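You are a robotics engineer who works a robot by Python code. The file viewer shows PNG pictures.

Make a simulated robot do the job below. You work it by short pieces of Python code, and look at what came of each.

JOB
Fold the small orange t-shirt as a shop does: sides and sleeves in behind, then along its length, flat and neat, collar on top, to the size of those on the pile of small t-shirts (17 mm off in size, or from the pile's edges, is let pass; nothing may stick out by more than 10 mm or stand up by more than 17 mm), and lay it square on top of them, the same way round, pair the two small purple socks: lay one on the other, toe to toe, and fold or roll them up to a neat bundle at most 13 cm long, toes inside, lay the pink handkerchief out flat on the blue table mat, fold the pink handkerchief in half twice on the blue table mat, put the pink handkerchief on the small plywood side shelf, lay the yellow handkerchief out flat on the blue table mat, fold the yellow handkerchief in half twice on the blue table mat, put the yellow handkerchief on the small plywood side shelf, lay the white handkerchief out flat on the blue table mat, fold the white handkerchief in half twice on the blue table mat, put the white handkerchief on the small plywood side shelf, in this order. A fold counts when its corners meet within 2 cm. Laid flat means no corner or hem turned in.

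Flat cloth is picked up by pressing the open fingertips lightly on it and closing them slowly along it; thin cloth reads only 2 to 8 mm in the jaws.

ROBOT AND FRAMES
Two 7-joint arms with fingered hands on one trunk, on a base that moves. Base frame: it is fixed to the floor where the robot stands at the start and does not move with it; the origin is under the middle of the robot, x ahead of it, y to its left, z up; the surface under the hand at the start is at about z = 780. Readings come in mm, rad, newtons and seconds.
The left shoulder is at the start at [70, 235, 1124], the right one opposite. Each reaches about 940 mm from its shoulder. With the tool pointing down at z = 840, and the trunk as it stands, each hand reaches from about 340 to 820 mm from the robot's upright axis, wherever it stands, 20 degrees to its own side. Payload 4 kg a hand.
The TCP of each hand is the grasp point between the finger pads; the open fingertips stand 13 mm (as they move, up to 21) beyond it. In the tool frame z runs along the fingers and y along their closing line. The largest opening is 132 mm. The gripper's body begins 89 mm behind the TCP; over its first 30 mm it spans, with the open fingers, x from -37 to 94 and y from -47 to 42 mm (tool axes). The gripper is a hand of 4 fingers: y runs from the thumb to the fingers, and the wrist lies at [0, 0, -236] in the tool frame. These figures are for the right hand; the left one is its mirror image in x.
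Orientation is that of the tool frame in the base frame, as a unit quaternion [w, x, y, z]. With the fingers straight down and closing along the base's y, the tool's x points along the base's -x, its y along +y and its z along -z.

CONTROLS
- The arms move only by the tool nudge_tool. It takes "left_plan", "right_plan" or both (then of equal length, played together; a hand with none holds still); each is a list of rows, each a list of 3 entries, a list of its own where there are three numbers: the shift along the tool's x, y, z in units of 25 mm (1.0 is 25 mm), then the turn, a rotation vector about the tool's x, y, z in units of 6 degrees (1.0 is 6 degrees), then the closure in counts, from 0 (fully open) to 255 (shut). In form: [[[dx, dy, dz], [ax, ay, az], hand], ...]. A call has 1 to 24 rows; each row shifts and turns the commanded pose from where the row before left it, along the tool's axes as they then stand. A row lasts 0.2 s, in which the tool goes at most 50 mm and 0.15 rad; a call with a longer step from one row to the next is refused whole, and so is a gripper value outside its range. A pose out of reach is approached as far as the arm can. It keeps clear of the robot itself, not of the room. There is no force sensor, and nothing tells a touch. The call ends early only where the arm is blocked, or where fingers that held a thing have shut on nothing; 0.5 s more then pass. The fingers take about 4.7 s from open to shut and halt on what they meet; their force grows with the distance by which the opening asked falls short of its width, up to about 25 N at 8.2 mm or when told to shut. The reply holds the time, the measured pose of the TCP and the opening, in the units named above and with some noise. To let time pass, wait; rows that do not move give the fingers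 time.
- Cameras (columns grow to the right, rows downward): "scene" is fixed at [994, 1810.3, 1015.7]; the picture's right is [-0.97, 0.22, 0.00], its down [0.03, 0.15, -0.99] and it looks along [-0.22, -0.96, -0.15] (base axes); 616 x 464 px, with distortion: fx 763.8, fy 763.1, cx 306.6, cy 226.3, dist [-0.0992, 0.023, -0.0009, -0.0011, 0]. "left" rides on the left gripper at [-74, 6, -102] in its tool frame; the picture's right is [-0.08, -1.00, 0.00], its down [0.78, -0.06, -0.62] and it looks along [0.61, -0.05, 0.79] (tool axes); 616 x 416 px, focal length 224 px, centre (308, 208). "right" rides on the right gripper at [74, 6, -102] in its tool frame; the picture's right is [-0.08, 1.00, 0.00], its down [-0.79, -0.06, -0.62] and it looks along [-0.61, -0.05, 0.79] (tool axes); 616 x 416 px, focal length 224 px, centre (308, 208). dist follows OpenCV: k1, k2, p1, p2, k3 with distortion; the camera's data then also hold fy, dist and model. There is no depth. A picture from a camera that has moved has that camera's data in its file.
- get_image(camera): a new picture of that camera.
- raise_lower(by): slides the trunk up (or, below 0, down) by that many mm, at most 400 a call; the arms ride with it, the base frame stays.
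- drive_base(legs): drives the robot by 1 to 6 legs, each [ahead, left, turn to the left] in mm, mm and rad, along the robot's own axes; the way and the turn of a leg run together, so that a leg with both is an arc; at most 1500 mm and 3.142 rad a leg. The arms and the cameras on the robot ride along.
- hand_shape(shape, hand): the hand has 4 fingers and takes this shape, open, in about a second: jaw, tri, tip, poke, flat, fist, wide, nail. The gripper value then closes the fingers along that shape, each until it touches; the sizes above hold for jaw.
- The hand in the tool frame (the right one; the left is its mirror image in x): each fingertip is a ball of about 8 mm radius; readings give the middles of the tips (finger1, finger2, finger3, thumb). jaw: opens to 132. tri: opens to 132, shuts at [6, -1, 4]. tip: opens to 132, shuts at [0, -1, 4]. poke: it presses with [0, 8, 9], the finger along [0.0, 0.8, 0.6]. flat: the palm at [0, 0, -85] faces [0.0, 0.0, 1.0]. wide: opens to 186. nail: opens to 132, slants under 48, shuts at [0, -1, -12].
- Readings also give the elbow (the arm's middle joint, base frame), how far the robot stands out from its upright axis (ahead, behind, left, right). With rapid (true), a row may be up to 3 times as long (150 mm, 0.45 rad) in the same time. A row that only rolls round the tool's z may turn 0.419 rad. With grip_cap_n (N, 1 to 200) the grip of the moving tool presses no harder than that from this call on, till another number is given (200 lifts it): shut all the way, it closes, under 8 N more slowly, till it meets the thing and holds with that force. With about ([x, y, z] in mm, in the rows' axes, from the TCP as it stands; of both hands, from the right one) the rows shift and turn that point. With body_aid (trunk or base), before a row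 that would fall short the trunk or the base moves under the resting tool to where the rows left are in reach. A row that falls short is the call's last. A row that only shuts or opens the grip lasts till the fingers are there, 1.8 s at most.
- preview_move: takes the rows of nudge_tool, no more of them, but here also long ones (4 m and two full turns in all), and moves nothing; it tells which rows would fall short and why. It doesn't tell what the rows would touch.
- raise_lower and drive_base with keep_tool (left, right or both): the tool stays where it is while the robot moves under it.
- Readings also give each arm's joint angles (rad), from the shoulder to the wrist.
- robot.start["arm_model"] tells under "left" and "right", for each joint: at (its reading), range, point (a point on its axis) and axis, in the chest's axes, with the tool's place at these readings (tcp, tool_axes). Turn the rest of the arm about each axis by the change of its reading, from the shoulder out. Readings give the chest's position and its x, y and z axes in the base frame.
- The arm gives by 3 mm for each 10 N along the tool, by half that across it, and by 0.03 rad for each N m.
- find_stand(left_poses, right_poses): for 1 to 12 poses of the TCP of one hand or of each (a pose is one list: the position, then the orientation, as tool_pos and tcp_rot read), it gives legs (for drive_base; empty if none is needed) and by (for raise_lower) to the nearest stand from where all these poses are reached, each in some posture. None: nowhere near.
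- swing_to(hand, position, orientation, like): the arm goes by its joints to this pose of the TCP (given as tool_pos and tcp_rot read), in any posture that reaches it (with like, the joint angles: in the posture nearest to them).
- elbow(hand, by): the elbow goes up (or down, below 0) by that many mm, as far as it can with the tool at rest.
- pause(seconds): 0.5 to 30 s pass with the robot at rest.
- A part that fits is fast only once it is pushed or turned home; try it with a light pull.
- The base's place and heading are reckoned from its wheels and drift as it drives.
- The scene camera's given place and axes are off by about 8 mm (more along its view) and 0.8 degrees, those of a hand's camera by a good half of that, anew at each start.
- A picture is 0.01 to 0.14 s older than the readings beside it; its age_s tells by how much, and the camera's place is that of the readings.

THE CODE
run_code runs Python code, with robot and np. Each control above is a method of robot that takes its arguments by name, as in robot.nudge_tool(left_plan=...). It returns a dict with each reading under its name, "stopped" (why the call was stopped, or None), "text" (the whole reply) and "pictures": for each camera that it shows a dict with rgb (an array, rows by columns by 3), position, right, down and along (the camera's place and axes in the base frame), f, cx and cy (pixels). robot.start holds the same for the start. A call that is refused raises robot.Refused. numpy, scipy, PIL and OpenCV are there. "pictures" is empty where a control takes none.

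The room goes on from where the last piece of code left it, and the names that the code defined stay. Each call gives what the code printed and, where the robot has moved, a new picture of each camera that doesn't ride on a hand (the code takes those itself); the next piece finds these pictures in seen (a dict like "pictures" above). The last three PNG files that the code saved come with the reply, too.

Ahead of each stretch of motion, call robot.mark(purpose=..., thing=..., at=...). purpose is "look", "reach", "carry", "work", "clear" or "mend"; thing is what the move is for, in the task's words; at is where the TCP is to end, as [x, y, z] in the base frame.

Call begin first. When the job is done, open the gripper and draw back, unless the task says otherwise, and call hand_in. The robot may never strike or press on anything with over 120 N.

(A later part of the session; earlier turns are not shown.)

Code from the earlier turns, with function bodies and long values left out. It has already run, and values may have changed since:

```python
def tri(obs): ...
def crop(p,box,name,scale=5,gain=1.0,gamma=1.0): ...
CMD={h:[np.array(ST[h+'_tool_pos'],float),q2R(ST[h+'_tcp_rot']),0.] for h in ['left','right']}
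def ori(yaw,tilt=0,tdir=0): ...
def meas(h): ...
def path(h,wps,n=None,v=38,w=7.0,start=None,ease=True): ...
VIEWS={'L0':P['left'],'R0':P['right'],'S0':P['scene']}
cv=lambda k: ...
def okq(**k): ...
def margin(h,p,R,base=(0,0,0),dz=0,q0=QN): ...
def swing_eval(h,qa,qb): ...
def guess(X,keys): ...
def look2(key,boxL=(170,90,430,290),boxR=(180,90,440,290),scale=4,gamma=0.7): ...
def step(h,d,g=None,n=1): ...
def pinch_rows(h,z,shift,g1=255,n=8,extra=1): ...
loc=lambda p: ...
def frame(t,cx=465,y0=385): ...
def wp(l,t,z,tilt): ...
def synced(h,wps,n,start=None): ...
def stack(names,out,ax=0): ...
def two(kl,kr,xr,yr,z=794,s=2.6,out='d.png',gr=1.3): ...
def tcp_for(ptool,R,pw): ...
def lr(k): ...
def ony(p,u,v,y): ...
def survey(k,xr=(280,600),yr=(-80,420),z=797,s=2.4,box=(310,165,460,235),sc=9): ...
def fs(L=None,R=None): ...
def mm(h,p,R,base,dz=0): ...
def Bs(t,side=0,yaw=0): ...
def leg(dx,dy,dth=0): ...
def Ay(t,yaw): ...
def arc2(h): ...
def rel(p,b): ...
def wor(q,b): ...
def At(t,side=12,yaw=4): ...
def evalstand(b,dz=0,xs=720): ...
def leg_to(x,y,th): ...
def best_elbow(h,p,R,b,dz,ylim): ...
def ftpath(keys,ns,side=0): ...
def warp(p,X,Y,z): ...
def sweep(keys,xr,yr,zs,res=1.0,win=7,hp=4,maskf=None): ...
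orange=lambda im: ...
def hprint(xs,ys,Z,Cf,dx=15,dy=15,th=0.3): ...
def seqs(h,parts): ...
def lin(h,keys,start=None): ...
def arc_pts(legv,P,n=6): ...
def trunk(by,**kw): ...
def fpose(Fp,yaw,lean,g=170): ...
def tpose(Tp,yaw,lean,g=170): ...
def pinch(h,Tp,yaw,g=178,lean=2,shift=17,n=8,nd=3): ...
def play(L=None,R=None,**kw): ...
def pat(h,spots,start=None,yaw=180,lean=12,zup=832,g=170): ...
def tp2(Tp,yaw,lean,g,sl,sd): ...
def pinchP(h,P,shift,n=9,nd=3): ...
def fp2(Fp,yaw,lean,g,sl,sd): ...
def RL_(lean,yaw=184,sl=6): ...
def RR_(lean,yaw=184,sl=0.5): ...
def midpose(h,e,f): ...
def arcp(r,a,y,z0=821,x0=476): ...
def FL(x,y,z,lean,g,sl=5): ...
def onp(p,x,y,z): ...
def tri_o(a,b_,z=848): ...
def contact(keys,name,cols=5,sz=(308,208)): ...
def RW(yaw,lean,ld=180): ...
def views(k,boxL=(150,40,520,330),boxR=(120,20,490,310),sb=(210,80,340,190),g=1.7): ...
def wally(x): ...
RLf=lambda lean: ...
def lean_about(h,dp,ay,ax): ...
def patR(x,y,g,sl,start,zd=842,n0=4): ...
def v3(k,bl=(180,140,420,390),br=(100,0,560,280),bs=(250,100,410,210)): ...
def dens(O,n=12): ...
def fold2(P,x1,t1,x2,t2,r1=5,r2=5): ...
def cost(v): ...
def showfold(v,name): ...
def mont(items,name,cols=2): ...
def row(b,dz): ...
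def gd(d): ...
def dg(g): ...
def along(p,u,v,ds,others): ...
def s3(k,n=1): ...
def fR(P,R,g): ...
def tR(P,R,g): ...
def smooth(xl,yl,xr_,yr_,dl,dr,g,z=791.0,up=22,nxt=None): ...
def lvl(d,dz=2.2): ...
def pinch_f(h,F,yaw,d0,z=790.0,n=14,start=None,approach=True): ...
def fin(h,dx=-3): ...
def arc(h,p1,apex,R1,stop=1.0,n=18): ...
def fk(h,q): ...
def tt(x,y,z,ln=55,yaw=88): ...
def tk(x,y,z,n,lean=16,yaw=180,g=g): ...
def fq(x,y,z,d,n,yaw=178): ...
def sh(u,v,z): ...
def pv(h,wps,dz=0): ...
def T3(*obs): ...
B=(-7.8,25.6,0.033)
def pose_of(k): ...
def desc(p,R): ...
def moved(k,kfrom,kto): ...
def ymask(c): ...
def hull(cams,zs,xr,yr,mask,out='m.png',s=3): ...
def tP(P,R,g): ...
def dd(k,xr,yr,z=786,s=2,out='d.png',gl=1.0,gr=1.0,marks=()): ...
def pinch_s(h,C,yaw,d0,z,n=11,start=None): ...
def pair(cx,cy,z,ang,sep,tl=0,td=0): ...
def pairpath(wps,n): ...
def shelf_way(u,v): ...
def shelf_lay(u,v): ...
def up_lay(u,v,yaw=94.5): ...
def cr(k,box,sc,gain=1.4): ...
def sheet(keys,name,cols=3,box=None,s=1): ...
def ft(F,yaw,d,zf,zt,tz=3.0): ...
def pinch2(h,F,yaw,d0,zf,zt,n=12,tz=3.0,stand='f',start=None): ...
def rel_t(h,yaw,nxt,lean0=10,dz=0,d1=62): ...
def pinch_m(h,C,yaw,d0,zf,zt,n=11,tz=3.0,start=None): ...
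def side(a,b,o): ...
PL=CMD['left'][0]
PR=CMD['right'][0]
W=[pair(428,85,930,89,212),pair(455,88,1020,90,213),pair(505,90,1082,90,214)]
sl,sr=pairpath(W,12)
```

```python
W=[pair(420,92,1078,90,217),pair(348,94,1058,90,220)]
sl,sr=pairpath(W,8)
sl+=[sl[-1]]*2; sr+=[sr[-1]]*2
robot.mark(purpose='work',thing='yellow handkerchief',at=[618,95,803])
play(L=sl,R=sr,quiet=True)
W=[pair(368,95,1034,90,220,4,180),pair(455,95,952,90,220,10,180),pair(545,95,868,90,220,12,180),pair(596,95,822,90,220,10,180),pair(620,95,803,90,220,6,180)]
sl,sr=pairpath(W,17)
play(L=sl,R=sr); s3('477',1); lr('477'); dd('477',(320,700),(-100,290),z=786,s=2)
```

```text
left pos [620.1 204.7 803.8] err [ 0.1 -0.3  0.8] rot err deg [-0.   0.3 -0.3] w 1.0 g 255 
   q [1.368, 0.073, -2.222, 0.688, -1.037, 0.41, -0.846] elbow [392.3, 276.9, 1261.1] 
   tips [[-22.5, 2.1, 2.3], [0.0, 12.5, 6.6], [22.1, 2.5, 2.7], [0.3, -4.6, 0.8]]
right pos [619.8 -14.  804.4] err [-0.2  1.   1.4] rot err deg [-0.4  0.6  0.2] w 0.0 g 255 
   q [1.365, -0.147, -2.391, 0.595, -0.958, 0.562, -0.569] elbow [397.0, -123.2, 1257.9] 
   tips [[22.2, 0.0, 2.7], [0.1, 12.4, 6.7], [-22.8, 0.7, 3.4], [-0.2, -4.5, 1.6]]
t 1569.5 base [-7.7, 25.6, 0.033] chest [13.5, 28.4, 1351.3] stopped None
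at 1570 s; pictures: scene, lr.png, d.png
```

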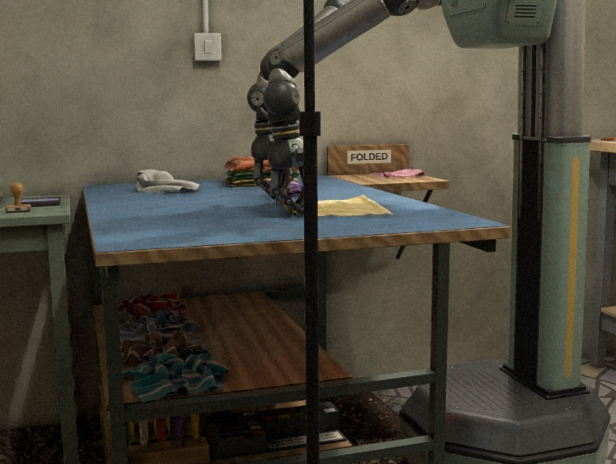

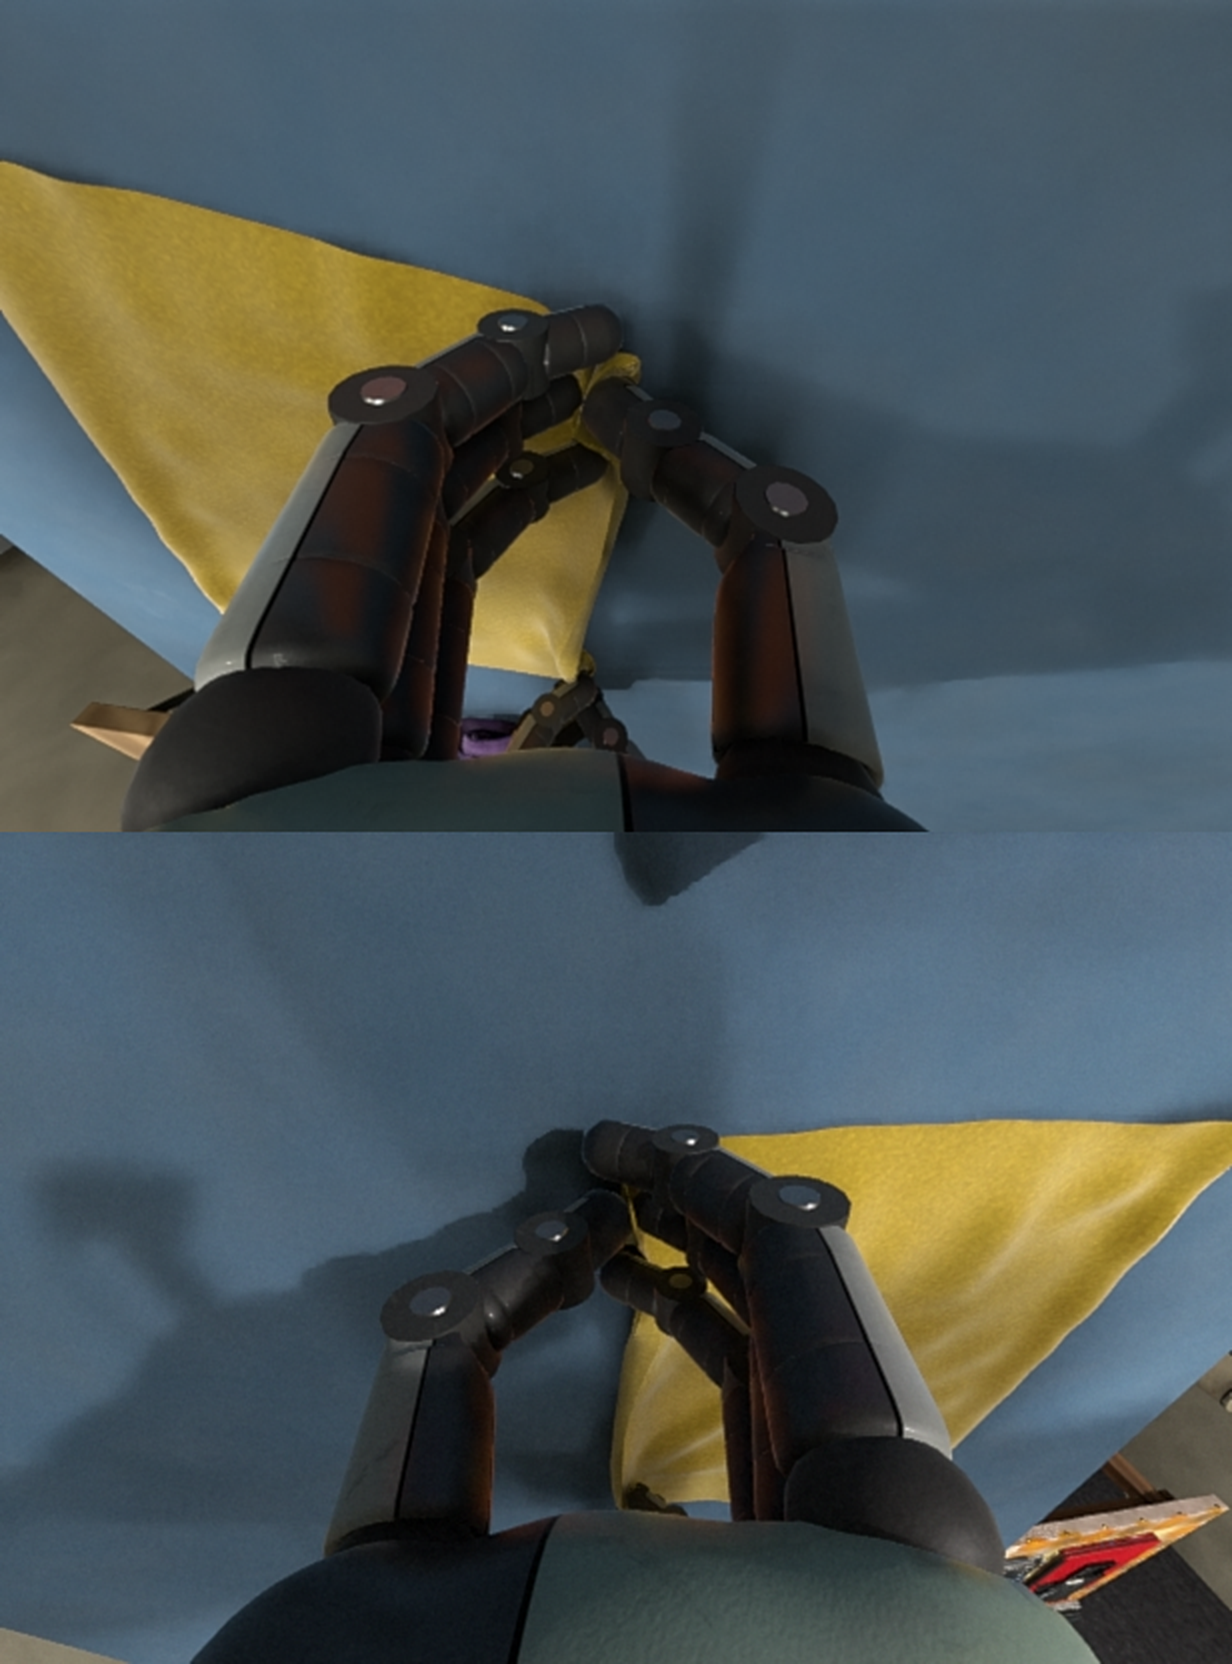

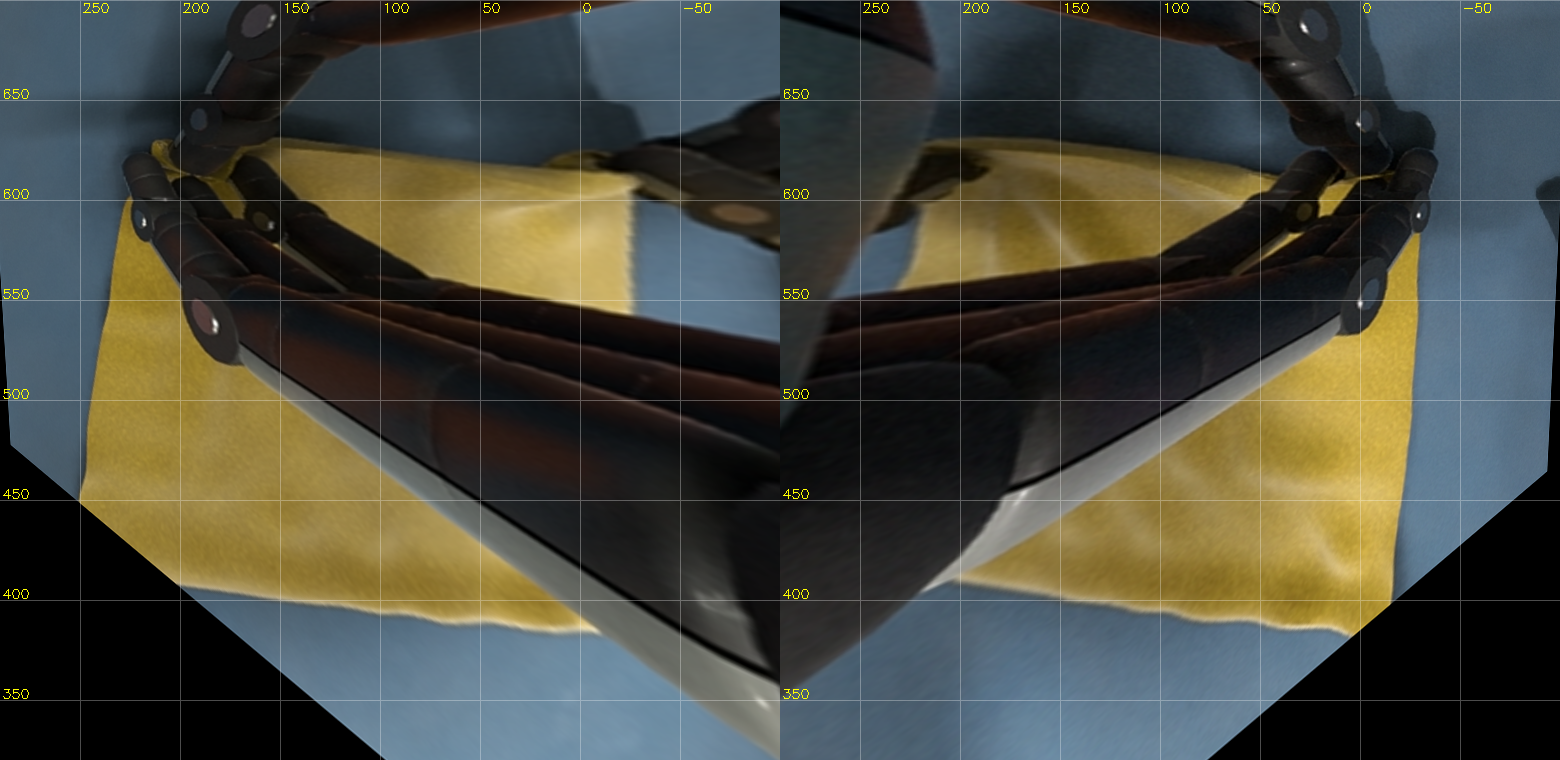

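```python
def rel_f(h,yaw,nxt,d1=62,dz=0,n=9):
    P,R,_=CMD[h]; F=P+R.apply([0,8.3,5.0])+[0,0,dz]
    keys=[fpose(F,yaw,0,gd(30))+(3,),fpose(F,yaw,0,gd(50))+(4,),fpose(F+[0,0,3],yaw,0,gd(d1))+(2,)]
    s=lin(h,keys)
    return s+path(h,[(keys[-1][0]+[0,0,32],ori(yaw),gd(d1))]+nxt,n=n,start=keys[-1][:3])
sl=rel_f('left',180,[((570,215,885),ori(178),gd(62)),((535,215,895),ori(175),gd(62))],dz=2); sr=rel_f('right',180,[((560,-5,885),ori(178),gd(62)),((505,-2,895),ori(175),gd(62))],dz=2)
robot.mark(purpose='clear',thing='yellow handkerchief',at=[520,105,895])
play(L=sl,R=sr); s3('478',1); lr('478'); dd('478',(340,720),(-100,290),z=786,s=2)
```

```text
left pos [535.2 214.5 896.2] err [ 0.2 -0.5  1.2] rot err deg [-0.2 -0.1 -0.2] w 44.1 g 170.00000000000003 
   q [1.599, 0.499, -2.053, 1.606, -1.093, -0.003, -0.595] elbow [368.9, 418.1, 1343.8] 
   tips [[-23.2, 30.2, 4.3], [0.7, 29.8, 4.8], [23.1, 29.6, 4.9], [-0.7, -31.4, 3.9]]
right pos [505.2  -1.7 896. ] err [0.2 0.3 1. ] rot err deg [-0.1  0.1  0.2] w 43.4 g 170.00000000000003 
   q [1.539, 0.248, -1.963, 1.593, -1.169, -0.052, -0.108] elbow [416.9, -250.8, 1326.9] 
   tips [[23.1, 30.0, 5.0], [0.7, 29.5, 5.4], [-23.6, 29.8, 4.9], [0.8, -30.1, 3.5]]
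t 1574.8 base [-7.8, 25.6, 0.033] chest [12.7, 28.4, 1350.9] stopped None
at 1575 s; pictures: scene, lr.png, d.png
```

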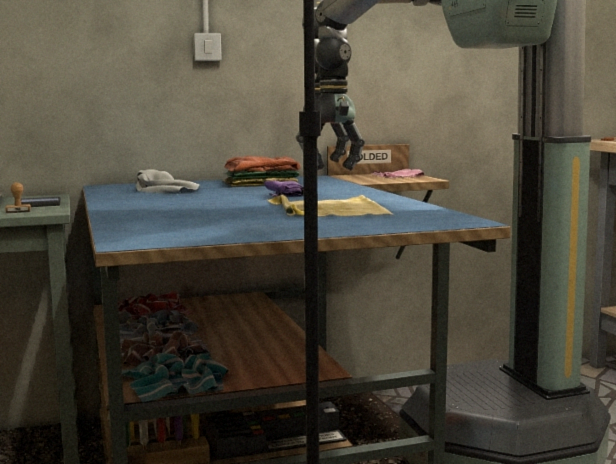

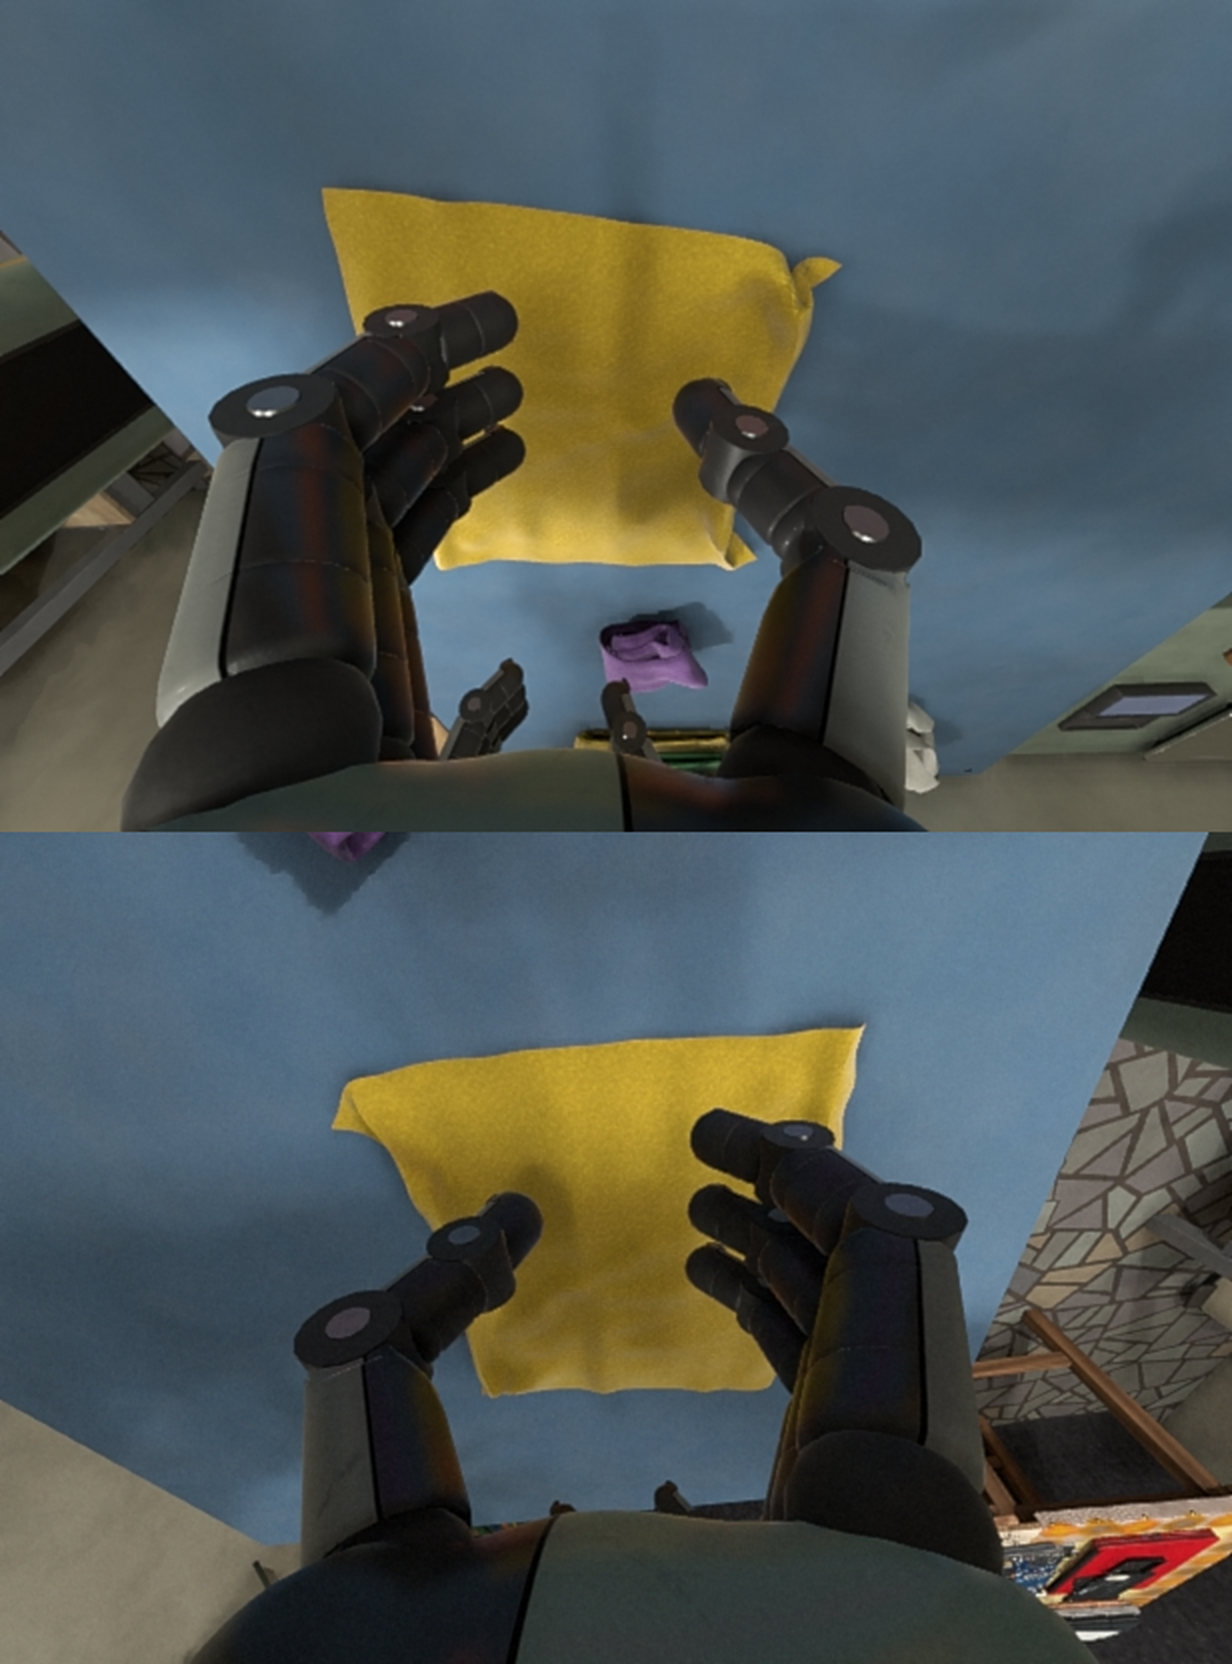

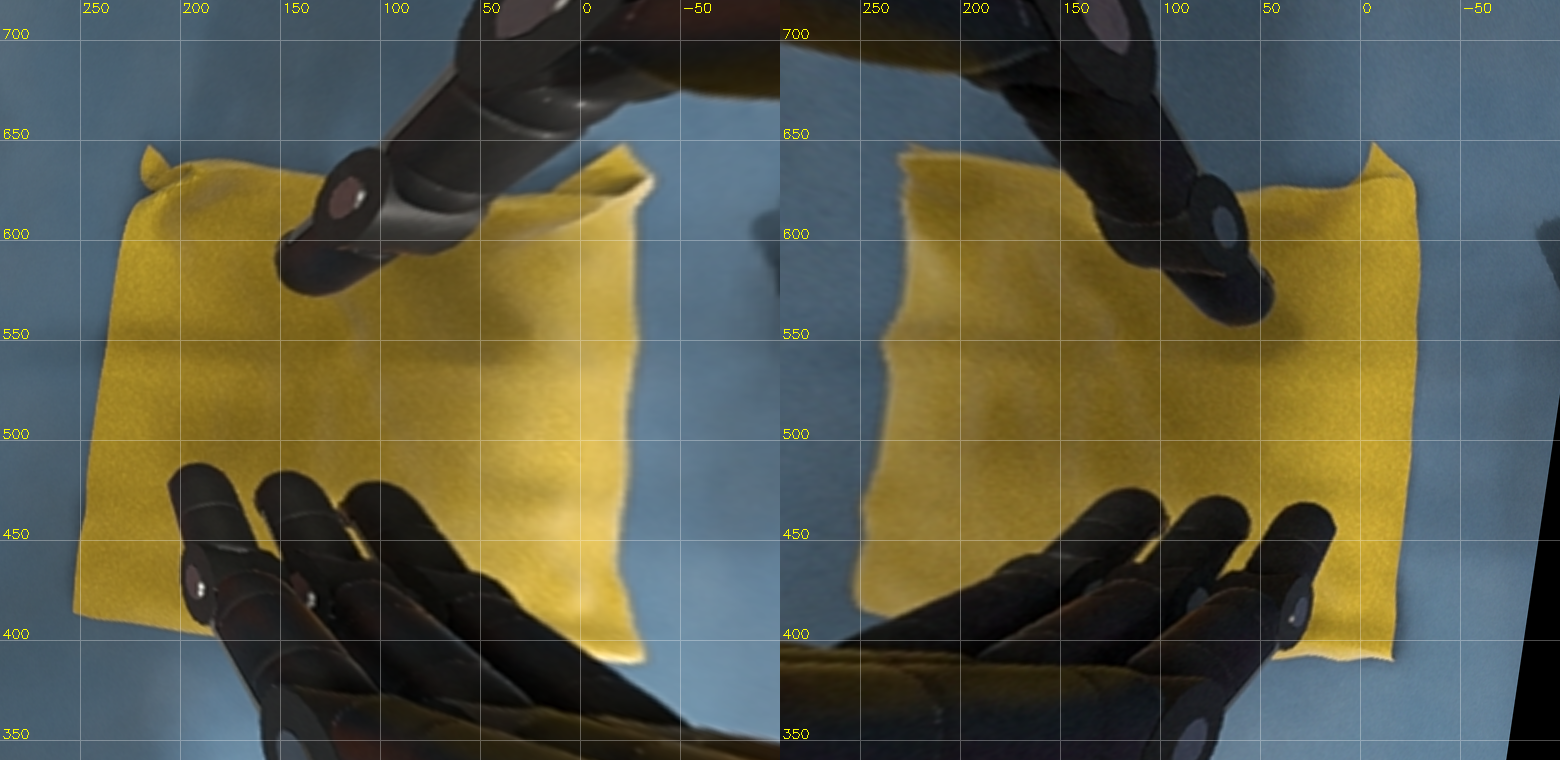

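```python
crop(VIEWS['L478'],(370,105,430,180),'a.png',scale=9,gain=1.3)
crop(VIEWS['R478'],(155,105,215,180),'b.png',scale=9,gain=1.2)
crop(VIEWS['R478'],(400,85,445,160),'c.png',scale=9,gain=1.1)
side('a.png','b.png','a.png'); side('a.png','c.png','a.png')
crop(VIEWS['L478'],(205,255,250,295),'b.png',scale=10,gain=0.9); crop(VIEWS['L478'],(340,255,390,295),'c.png',scale=10,gain=0.9); side('b.png','c.png','b.png')
print(tri([(cv('R478'),166,149),(cv('L478'),378,280)]),tri([(cv('R478'),176,124),(cv('L478'),366,285)]))
for x in (640,660,680):
    for ln in (4,8,14):
        print(x,ln,mm('left',*tpose((x,218,791),180,ln,gd(50))[:2],B),mm('right',*tpose((x-15,-18,791),180,ln,gd(50))[:2],B))
```

```text
(array([643.1,  -8.2, 796. ]), [array([-0.9,  0.2]), array([-0.5, -0.3])]) (array([626.8, -27.9, 790.8]), [array([-3. ,  0.5]), array([-1.5, -0.8])])
640 4 0.35 0.35
640 8 0.34 0.23
640 14 -0.13 -0.11
660 4 0.35 0.24
660 8 -0.03 -0.02
660 14 -0.28 -0.25
680 4 -0.02 -0.02
680 8 -0.18 -0.17
680 14 -0.43 -0.4
at 1575 s; pictures: a.png, b.png
```

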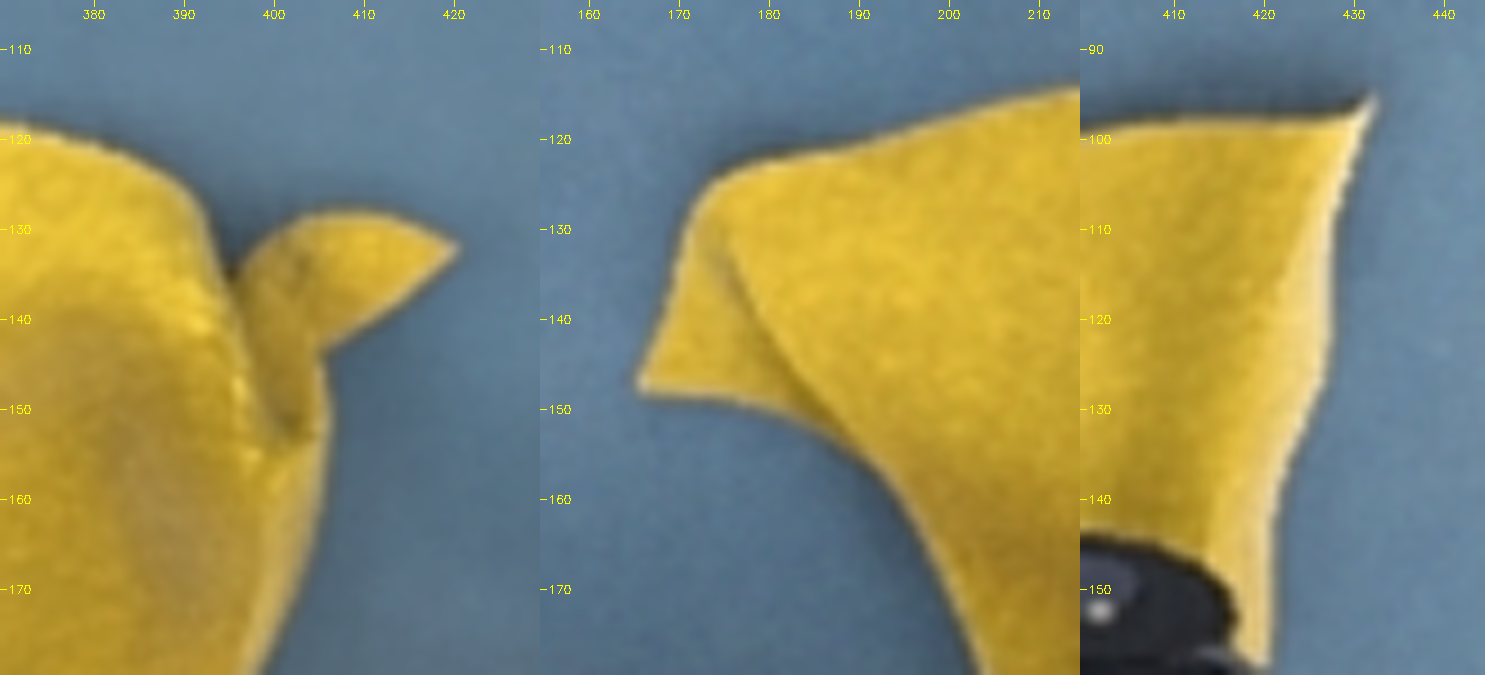

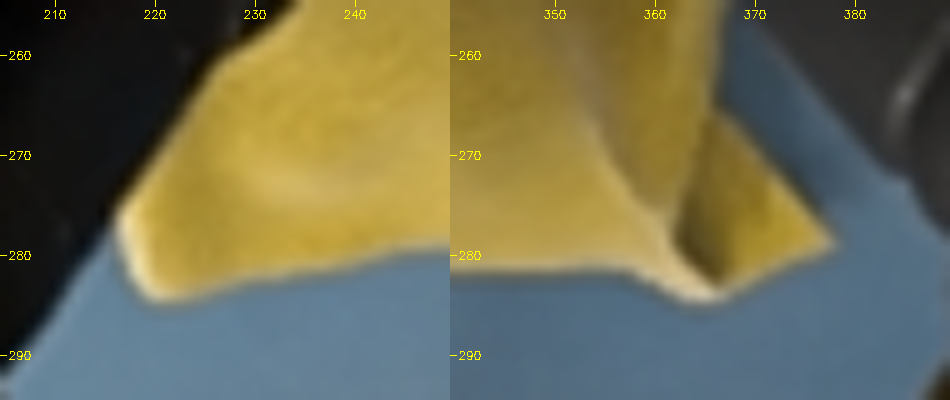

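```python
def spread_t(h,F,yaw,d0,d1,dy=0,zf=793.0,zt=790.8,n=10,start=None):
    F=np.array(F,float); a=ft(F,yaw,d0,zf+18,zt+18,3.3)
    s=path(h,[a],n=max(4,int(np.linalg.norm((start or CMD[h])[0]-a[0])/30)+2),start=start)
    keys=[ft(F,yaw,d0,zf+6,zt+6,3.3)+(1,),ft(F,yaw,d0,zf,zt,3.3)+(2,)]+[ft(F,yaw+dy*i/n,d0+(d1-d0)*i/n,zf,zt,3.3)+(1,) for i in range(1,n+1)]
    keys+=[keys[-1][:3]+(1,),ft(F,yaw+dy,d1,zf+18,zt+18,3.3)+(2,)]
    return s+lin(h,keys,start=a)
sl=spread_t('left',(574,217),177,62,104,dy=4)
sl+=path('left',[((575,212,850),ori(174),gd(80)),((548,211,875),ori(173),gd(62))],n=7,start=sl[-1])
g=gd(62); a=fpose((408,0,815),176,5,g)
sr=path('right',[a],n=6)+lin('right',[fpose((404,0,795),176,5,g)+(2,),fpose((392,0,793),176,5,g)+(1,),fpose((372,0,792.5),176,5,g)+(3,),fpose((368,0,815),176,5,g)+(2,)],start=a)
sr+=path('right',[((480,-4,850),ori(176),g),((590,-8,835),ori(176),g)],n=9,start=sr[-1])
robot.mark(purpose='work',thing='yellow handkerchief',at=[590,100,835])
play(L=sl,R=sr,quiet=True)
sr=spread_t('right',(573,-12),180,62,96,dy=-10)
sr+=path('right',[((570,-8,850),ori(173),gd(80)),((520,0,875),ori(173),gd(62))],n=7,start=sr[-1])
play(R=sr); s3('479',1); lr('479'); dd('479',(340,720),(-100,290),z=786,s=2)
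```

```text
right pos [520.3   0.5 876.1] err [0.3 0.5 1.1] rot err deg [-0.  -0.3  0.1] w 44.4 g 170.00000000000003 
   q [1.489, 0.225, -1.957, 1.497, -1.155, -0.07, -0.141] elbow [416.0, -244.0, 1309.9] 
   tips [[23.1, 30.9, 5.1], [0.1, 30.4, 5.1], [-23.2, 30.1, 5.2], [-0.4, -31.3, 2.6]]
t 1587.8 base [-7.7, 25.6, 0.033] chest [12.9, 28.4, 1351.4] stopped None
at 1588 s; pictures: scene, lr.png, d.png
```

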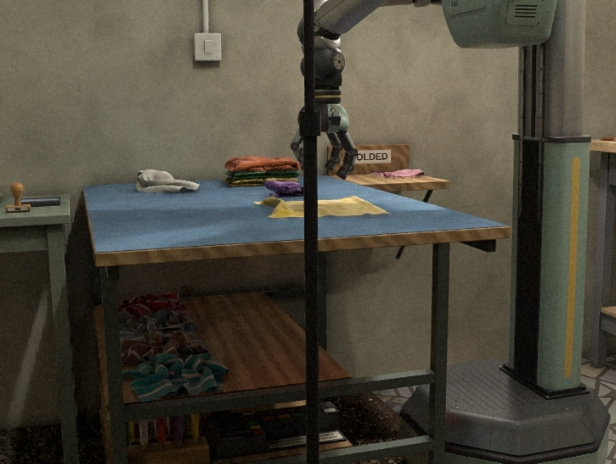

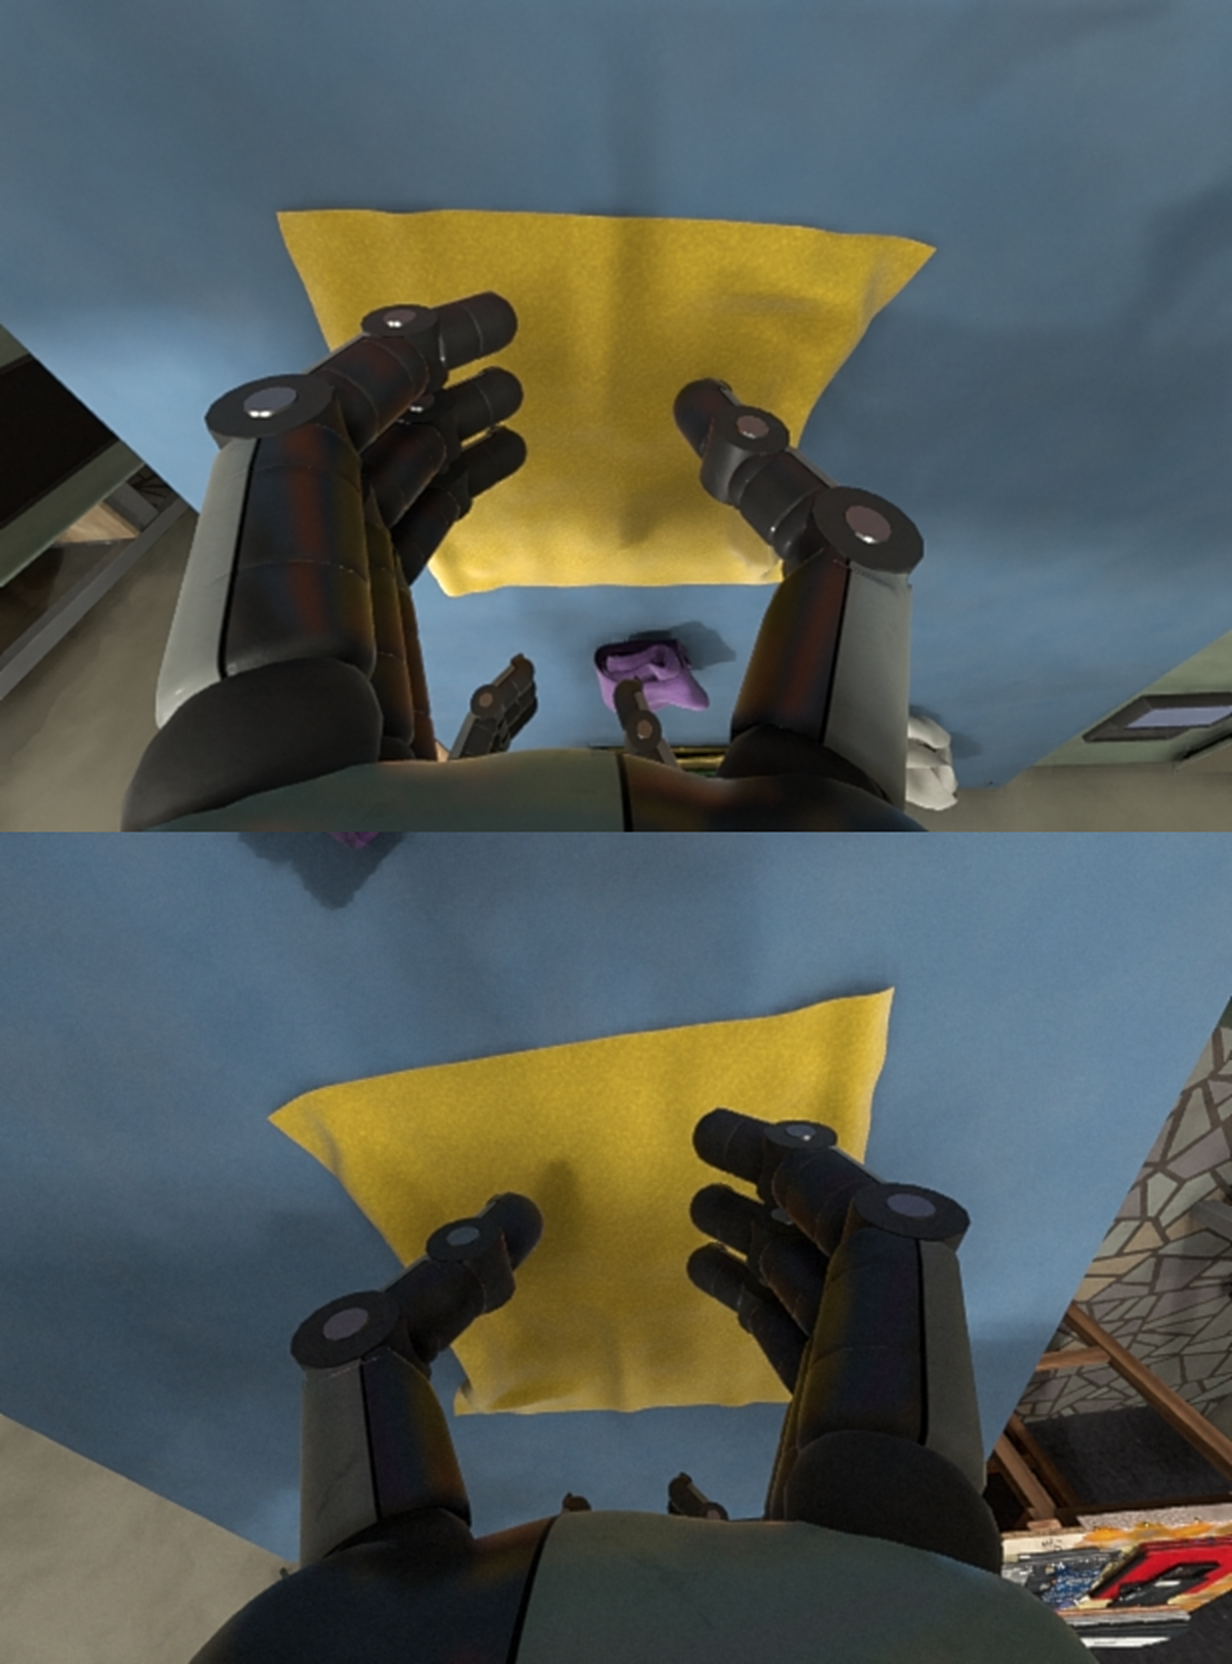

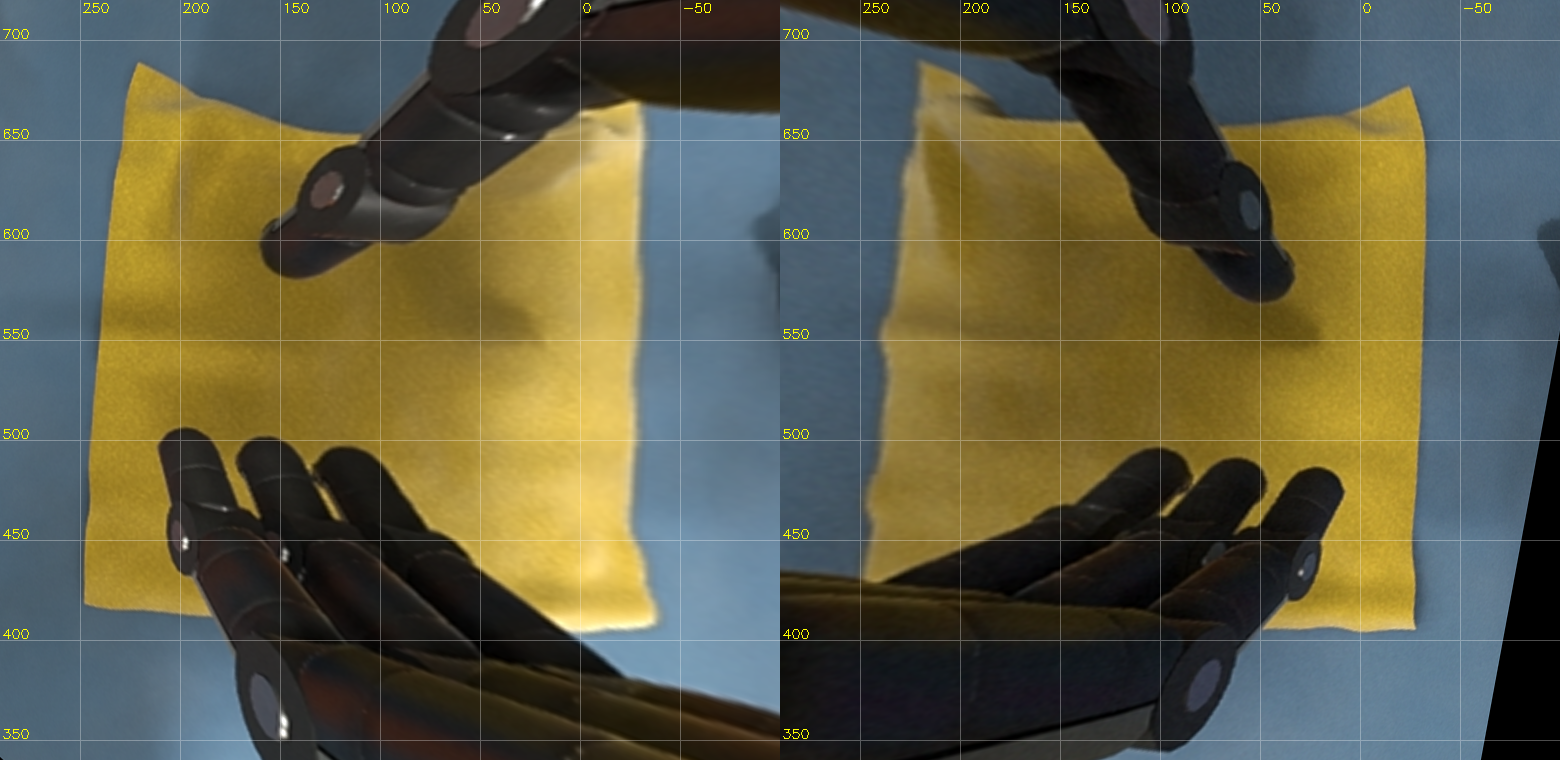

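```python
sl=pinch_m('left',(552,212),177.4,63,789.9,789.7,n=12); sr=pinch_m('right',(542,-5),177.4,63,790.2,789.8,n=12)
robot.mark(purpose='reach',thing='yellow handkerchief',at=[547,103,795])
play(L=sl,R=sr,grip_cap_n=11)
W=[pair(547,103.5,815,87.4,217),pair(546,95,880,88.5,216.5),pair(545,80,942,90,216)]
sl,sr=pairpath(W,10)
robot.mark(purpose='work',thing='yellow handkerchief',at=[382,72,803])
play(L=sl,R=sr); s3('480',1); lr('480'); crop(VIEWS['S480'],(270,120,380,230),'c.png',scale=7,gain=1.4)
```

```text
left pos [551.5 211.1 796.2] err [-0.2 -0.9  2. ] rot err deg [-0.  -0.1  0. ] w 5.2 g 255.0 
   q [1.379, 0.326, -2.072, 1.185, -1.033, 0.082, -0.74] elbow [381.1, 361.0, 1271.0] 
   tips [[-22.6, 4.6, 3.6], [0.2, 11.1, 5.3], [23.3, 5.7, 3.8], [-0.1, -5.8, 1.0]]
right pos [542.3  -4.5 795.9] err [0.6 0.5 1.5] rot err deg [ 0.1 -0.2 -0. ] w 2.8 g 255.0 
   q [1.349, 0.101, -2.042, 1.101, -1.063, 0.084, -0.436] elbow [407.9, -202.1, 1259.1] 
   tips [[23.4, 5.8, 2.5], [0.4, 10.8, 5.0], [-23.1, 4.3, 3.4], [-0.3, -6.5, 1.6]]
t 1593.6 base [-7.7, 25.6, 0.033] chest [12.2, 28.1, 1351.5] stopped None
left pos [545.3 187.  942.3] err [ 0.3 -1.   0.3] rot err deg [-0.  -0.2 -0.2] w 0.0 g 255 
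   q [1.628, 0.463, -1.943, 1.606, -1.216, 0.024, -0.468] elbow [375.0, 405.0, 1357.9] 
   tips [[-23.7, 0.3, 3.2], [0.2, 10.9, 7.1], [23.0, 2.1, 3.3], [0.5, -4.9, 1.8]]
right pos [545.6 -28.  942.7] err [0.6 0.  0.7] rot err deg [ 0.2 -0.3  0.2] w 0.3 g 255 
   q [1.606, 0.314, -1.906, 1.555, -1.237, 0.021, -0.297] elbow [414.1, -274.1, 1352.0] 
   tips [[23.2, 4.1, 2.7], [-0.2, 11.9, 6.1], [-22.7, 4.0, 2.6], [-0.3, -6.5, 1.6]]
t 1596.4 base [-7.8, 25.6, 0.033] chest [13.0, 27.9, 1351.8] stopped None
at 1598 s; pictures: scene, lr.png, c.png
```

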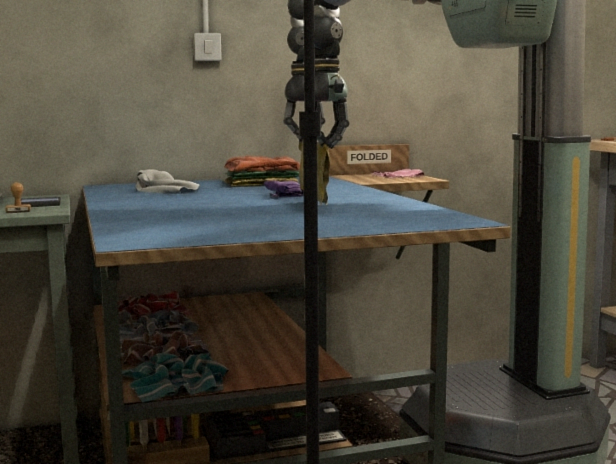

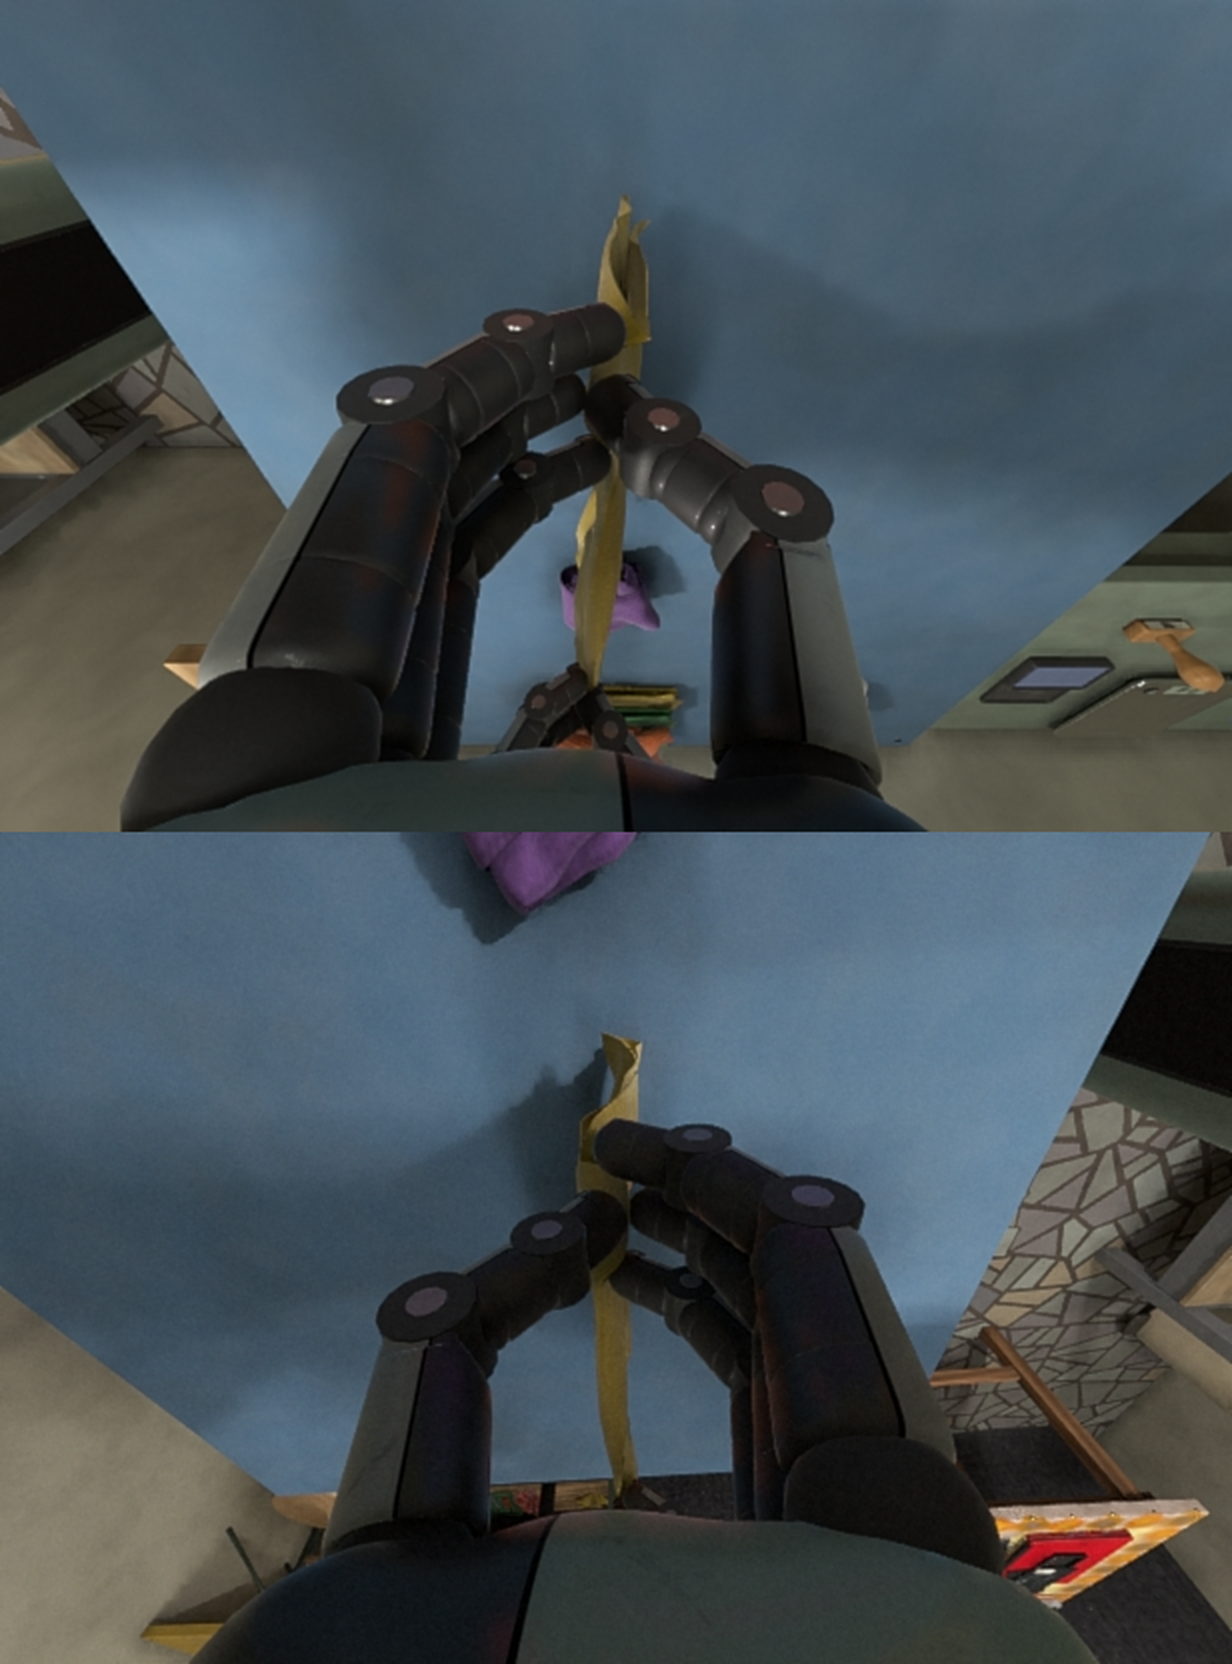

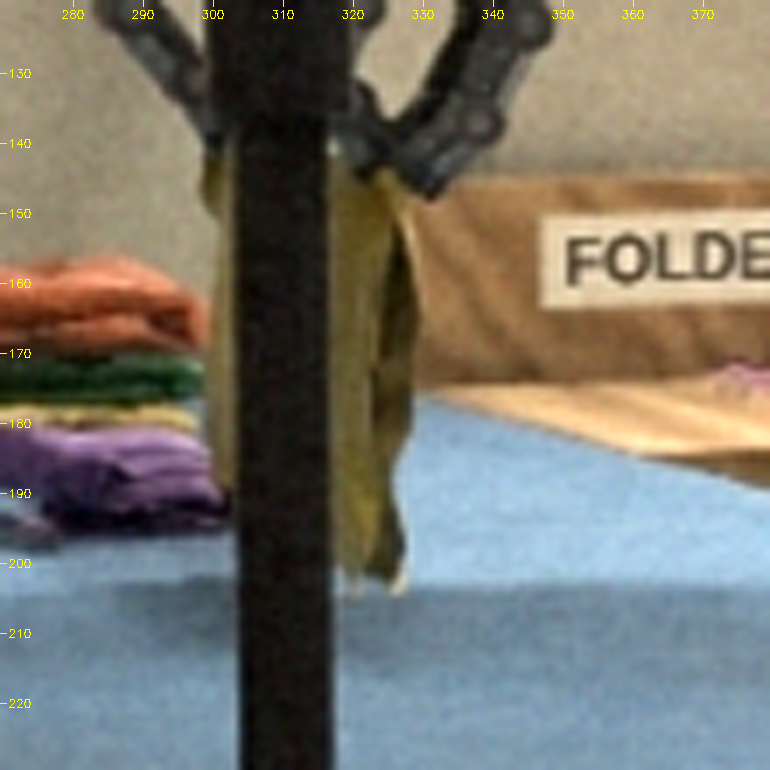

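```python
W=[pair(522,76,921,90,214,4,0),pair(466,73,872,90,214,10,0),pair(416,72,829,90,214,12,0),pair(380,72,803,90,214,10,0)]
sl,sr=pairpath(W,12)
play(L=sl,R=sr,quiet=True)
sl=rel_t('left',180,[((420,180,880),ori(180),gd(62))],lean0=10,dz=2); sr=rel_t('right',180,[((420,-35,880),ori(180),gd(62))],lean0=10,dz=2)
robot.mark(purpose='clear',thing='yellow handkerchief',at=[420,72,880])
play(L=sl,R=sr); s3('481',1); lr('481'); dd('481',(320,540),(-100,250),z=786,s=2.5)
```

```text
left pos [419.9 179.  880.7] err [-0.1 -1.   0.7] rot err deg [-0.  -0.2 -0.3] w 42.7 g 170.00000000000003 
   q [1.503, 0.546, -2.004, 1.967, -1.152, -0.246, -0.227] elbow [359.9, 431.8, 1315.0] 
   tips [[-22.5, 30.1, 6.0], [0.2, 30.2, 4.8], [23.1, 30.0, 4.9], [0.7, -32.4, 4.3]]
right pos [419.9 -34.7 880.6] err [-0.1  0.3  0.6] rot err deg [ 0.3 -0.   0.2] w 42.7 g 170.00000000000003 
   q [1.494, 0.379, -1.986, 1.916, -1.166, -0.229, -0.033] elbow [406.0, -296.0, 1311.0] 
   tips [[23.8, 30.2, 4.7], [-0.1, 30.1, 4.5], [-23.3, 29.6, 4.1], [-0.1, -31.7, 3.8]]
t 1608.8 base [-7.8, 25.6, 0.033] chest [12.2, 28.2, 1350.5] stopped None
at 1609 s; pictures: scene, lr.png, d.png
```

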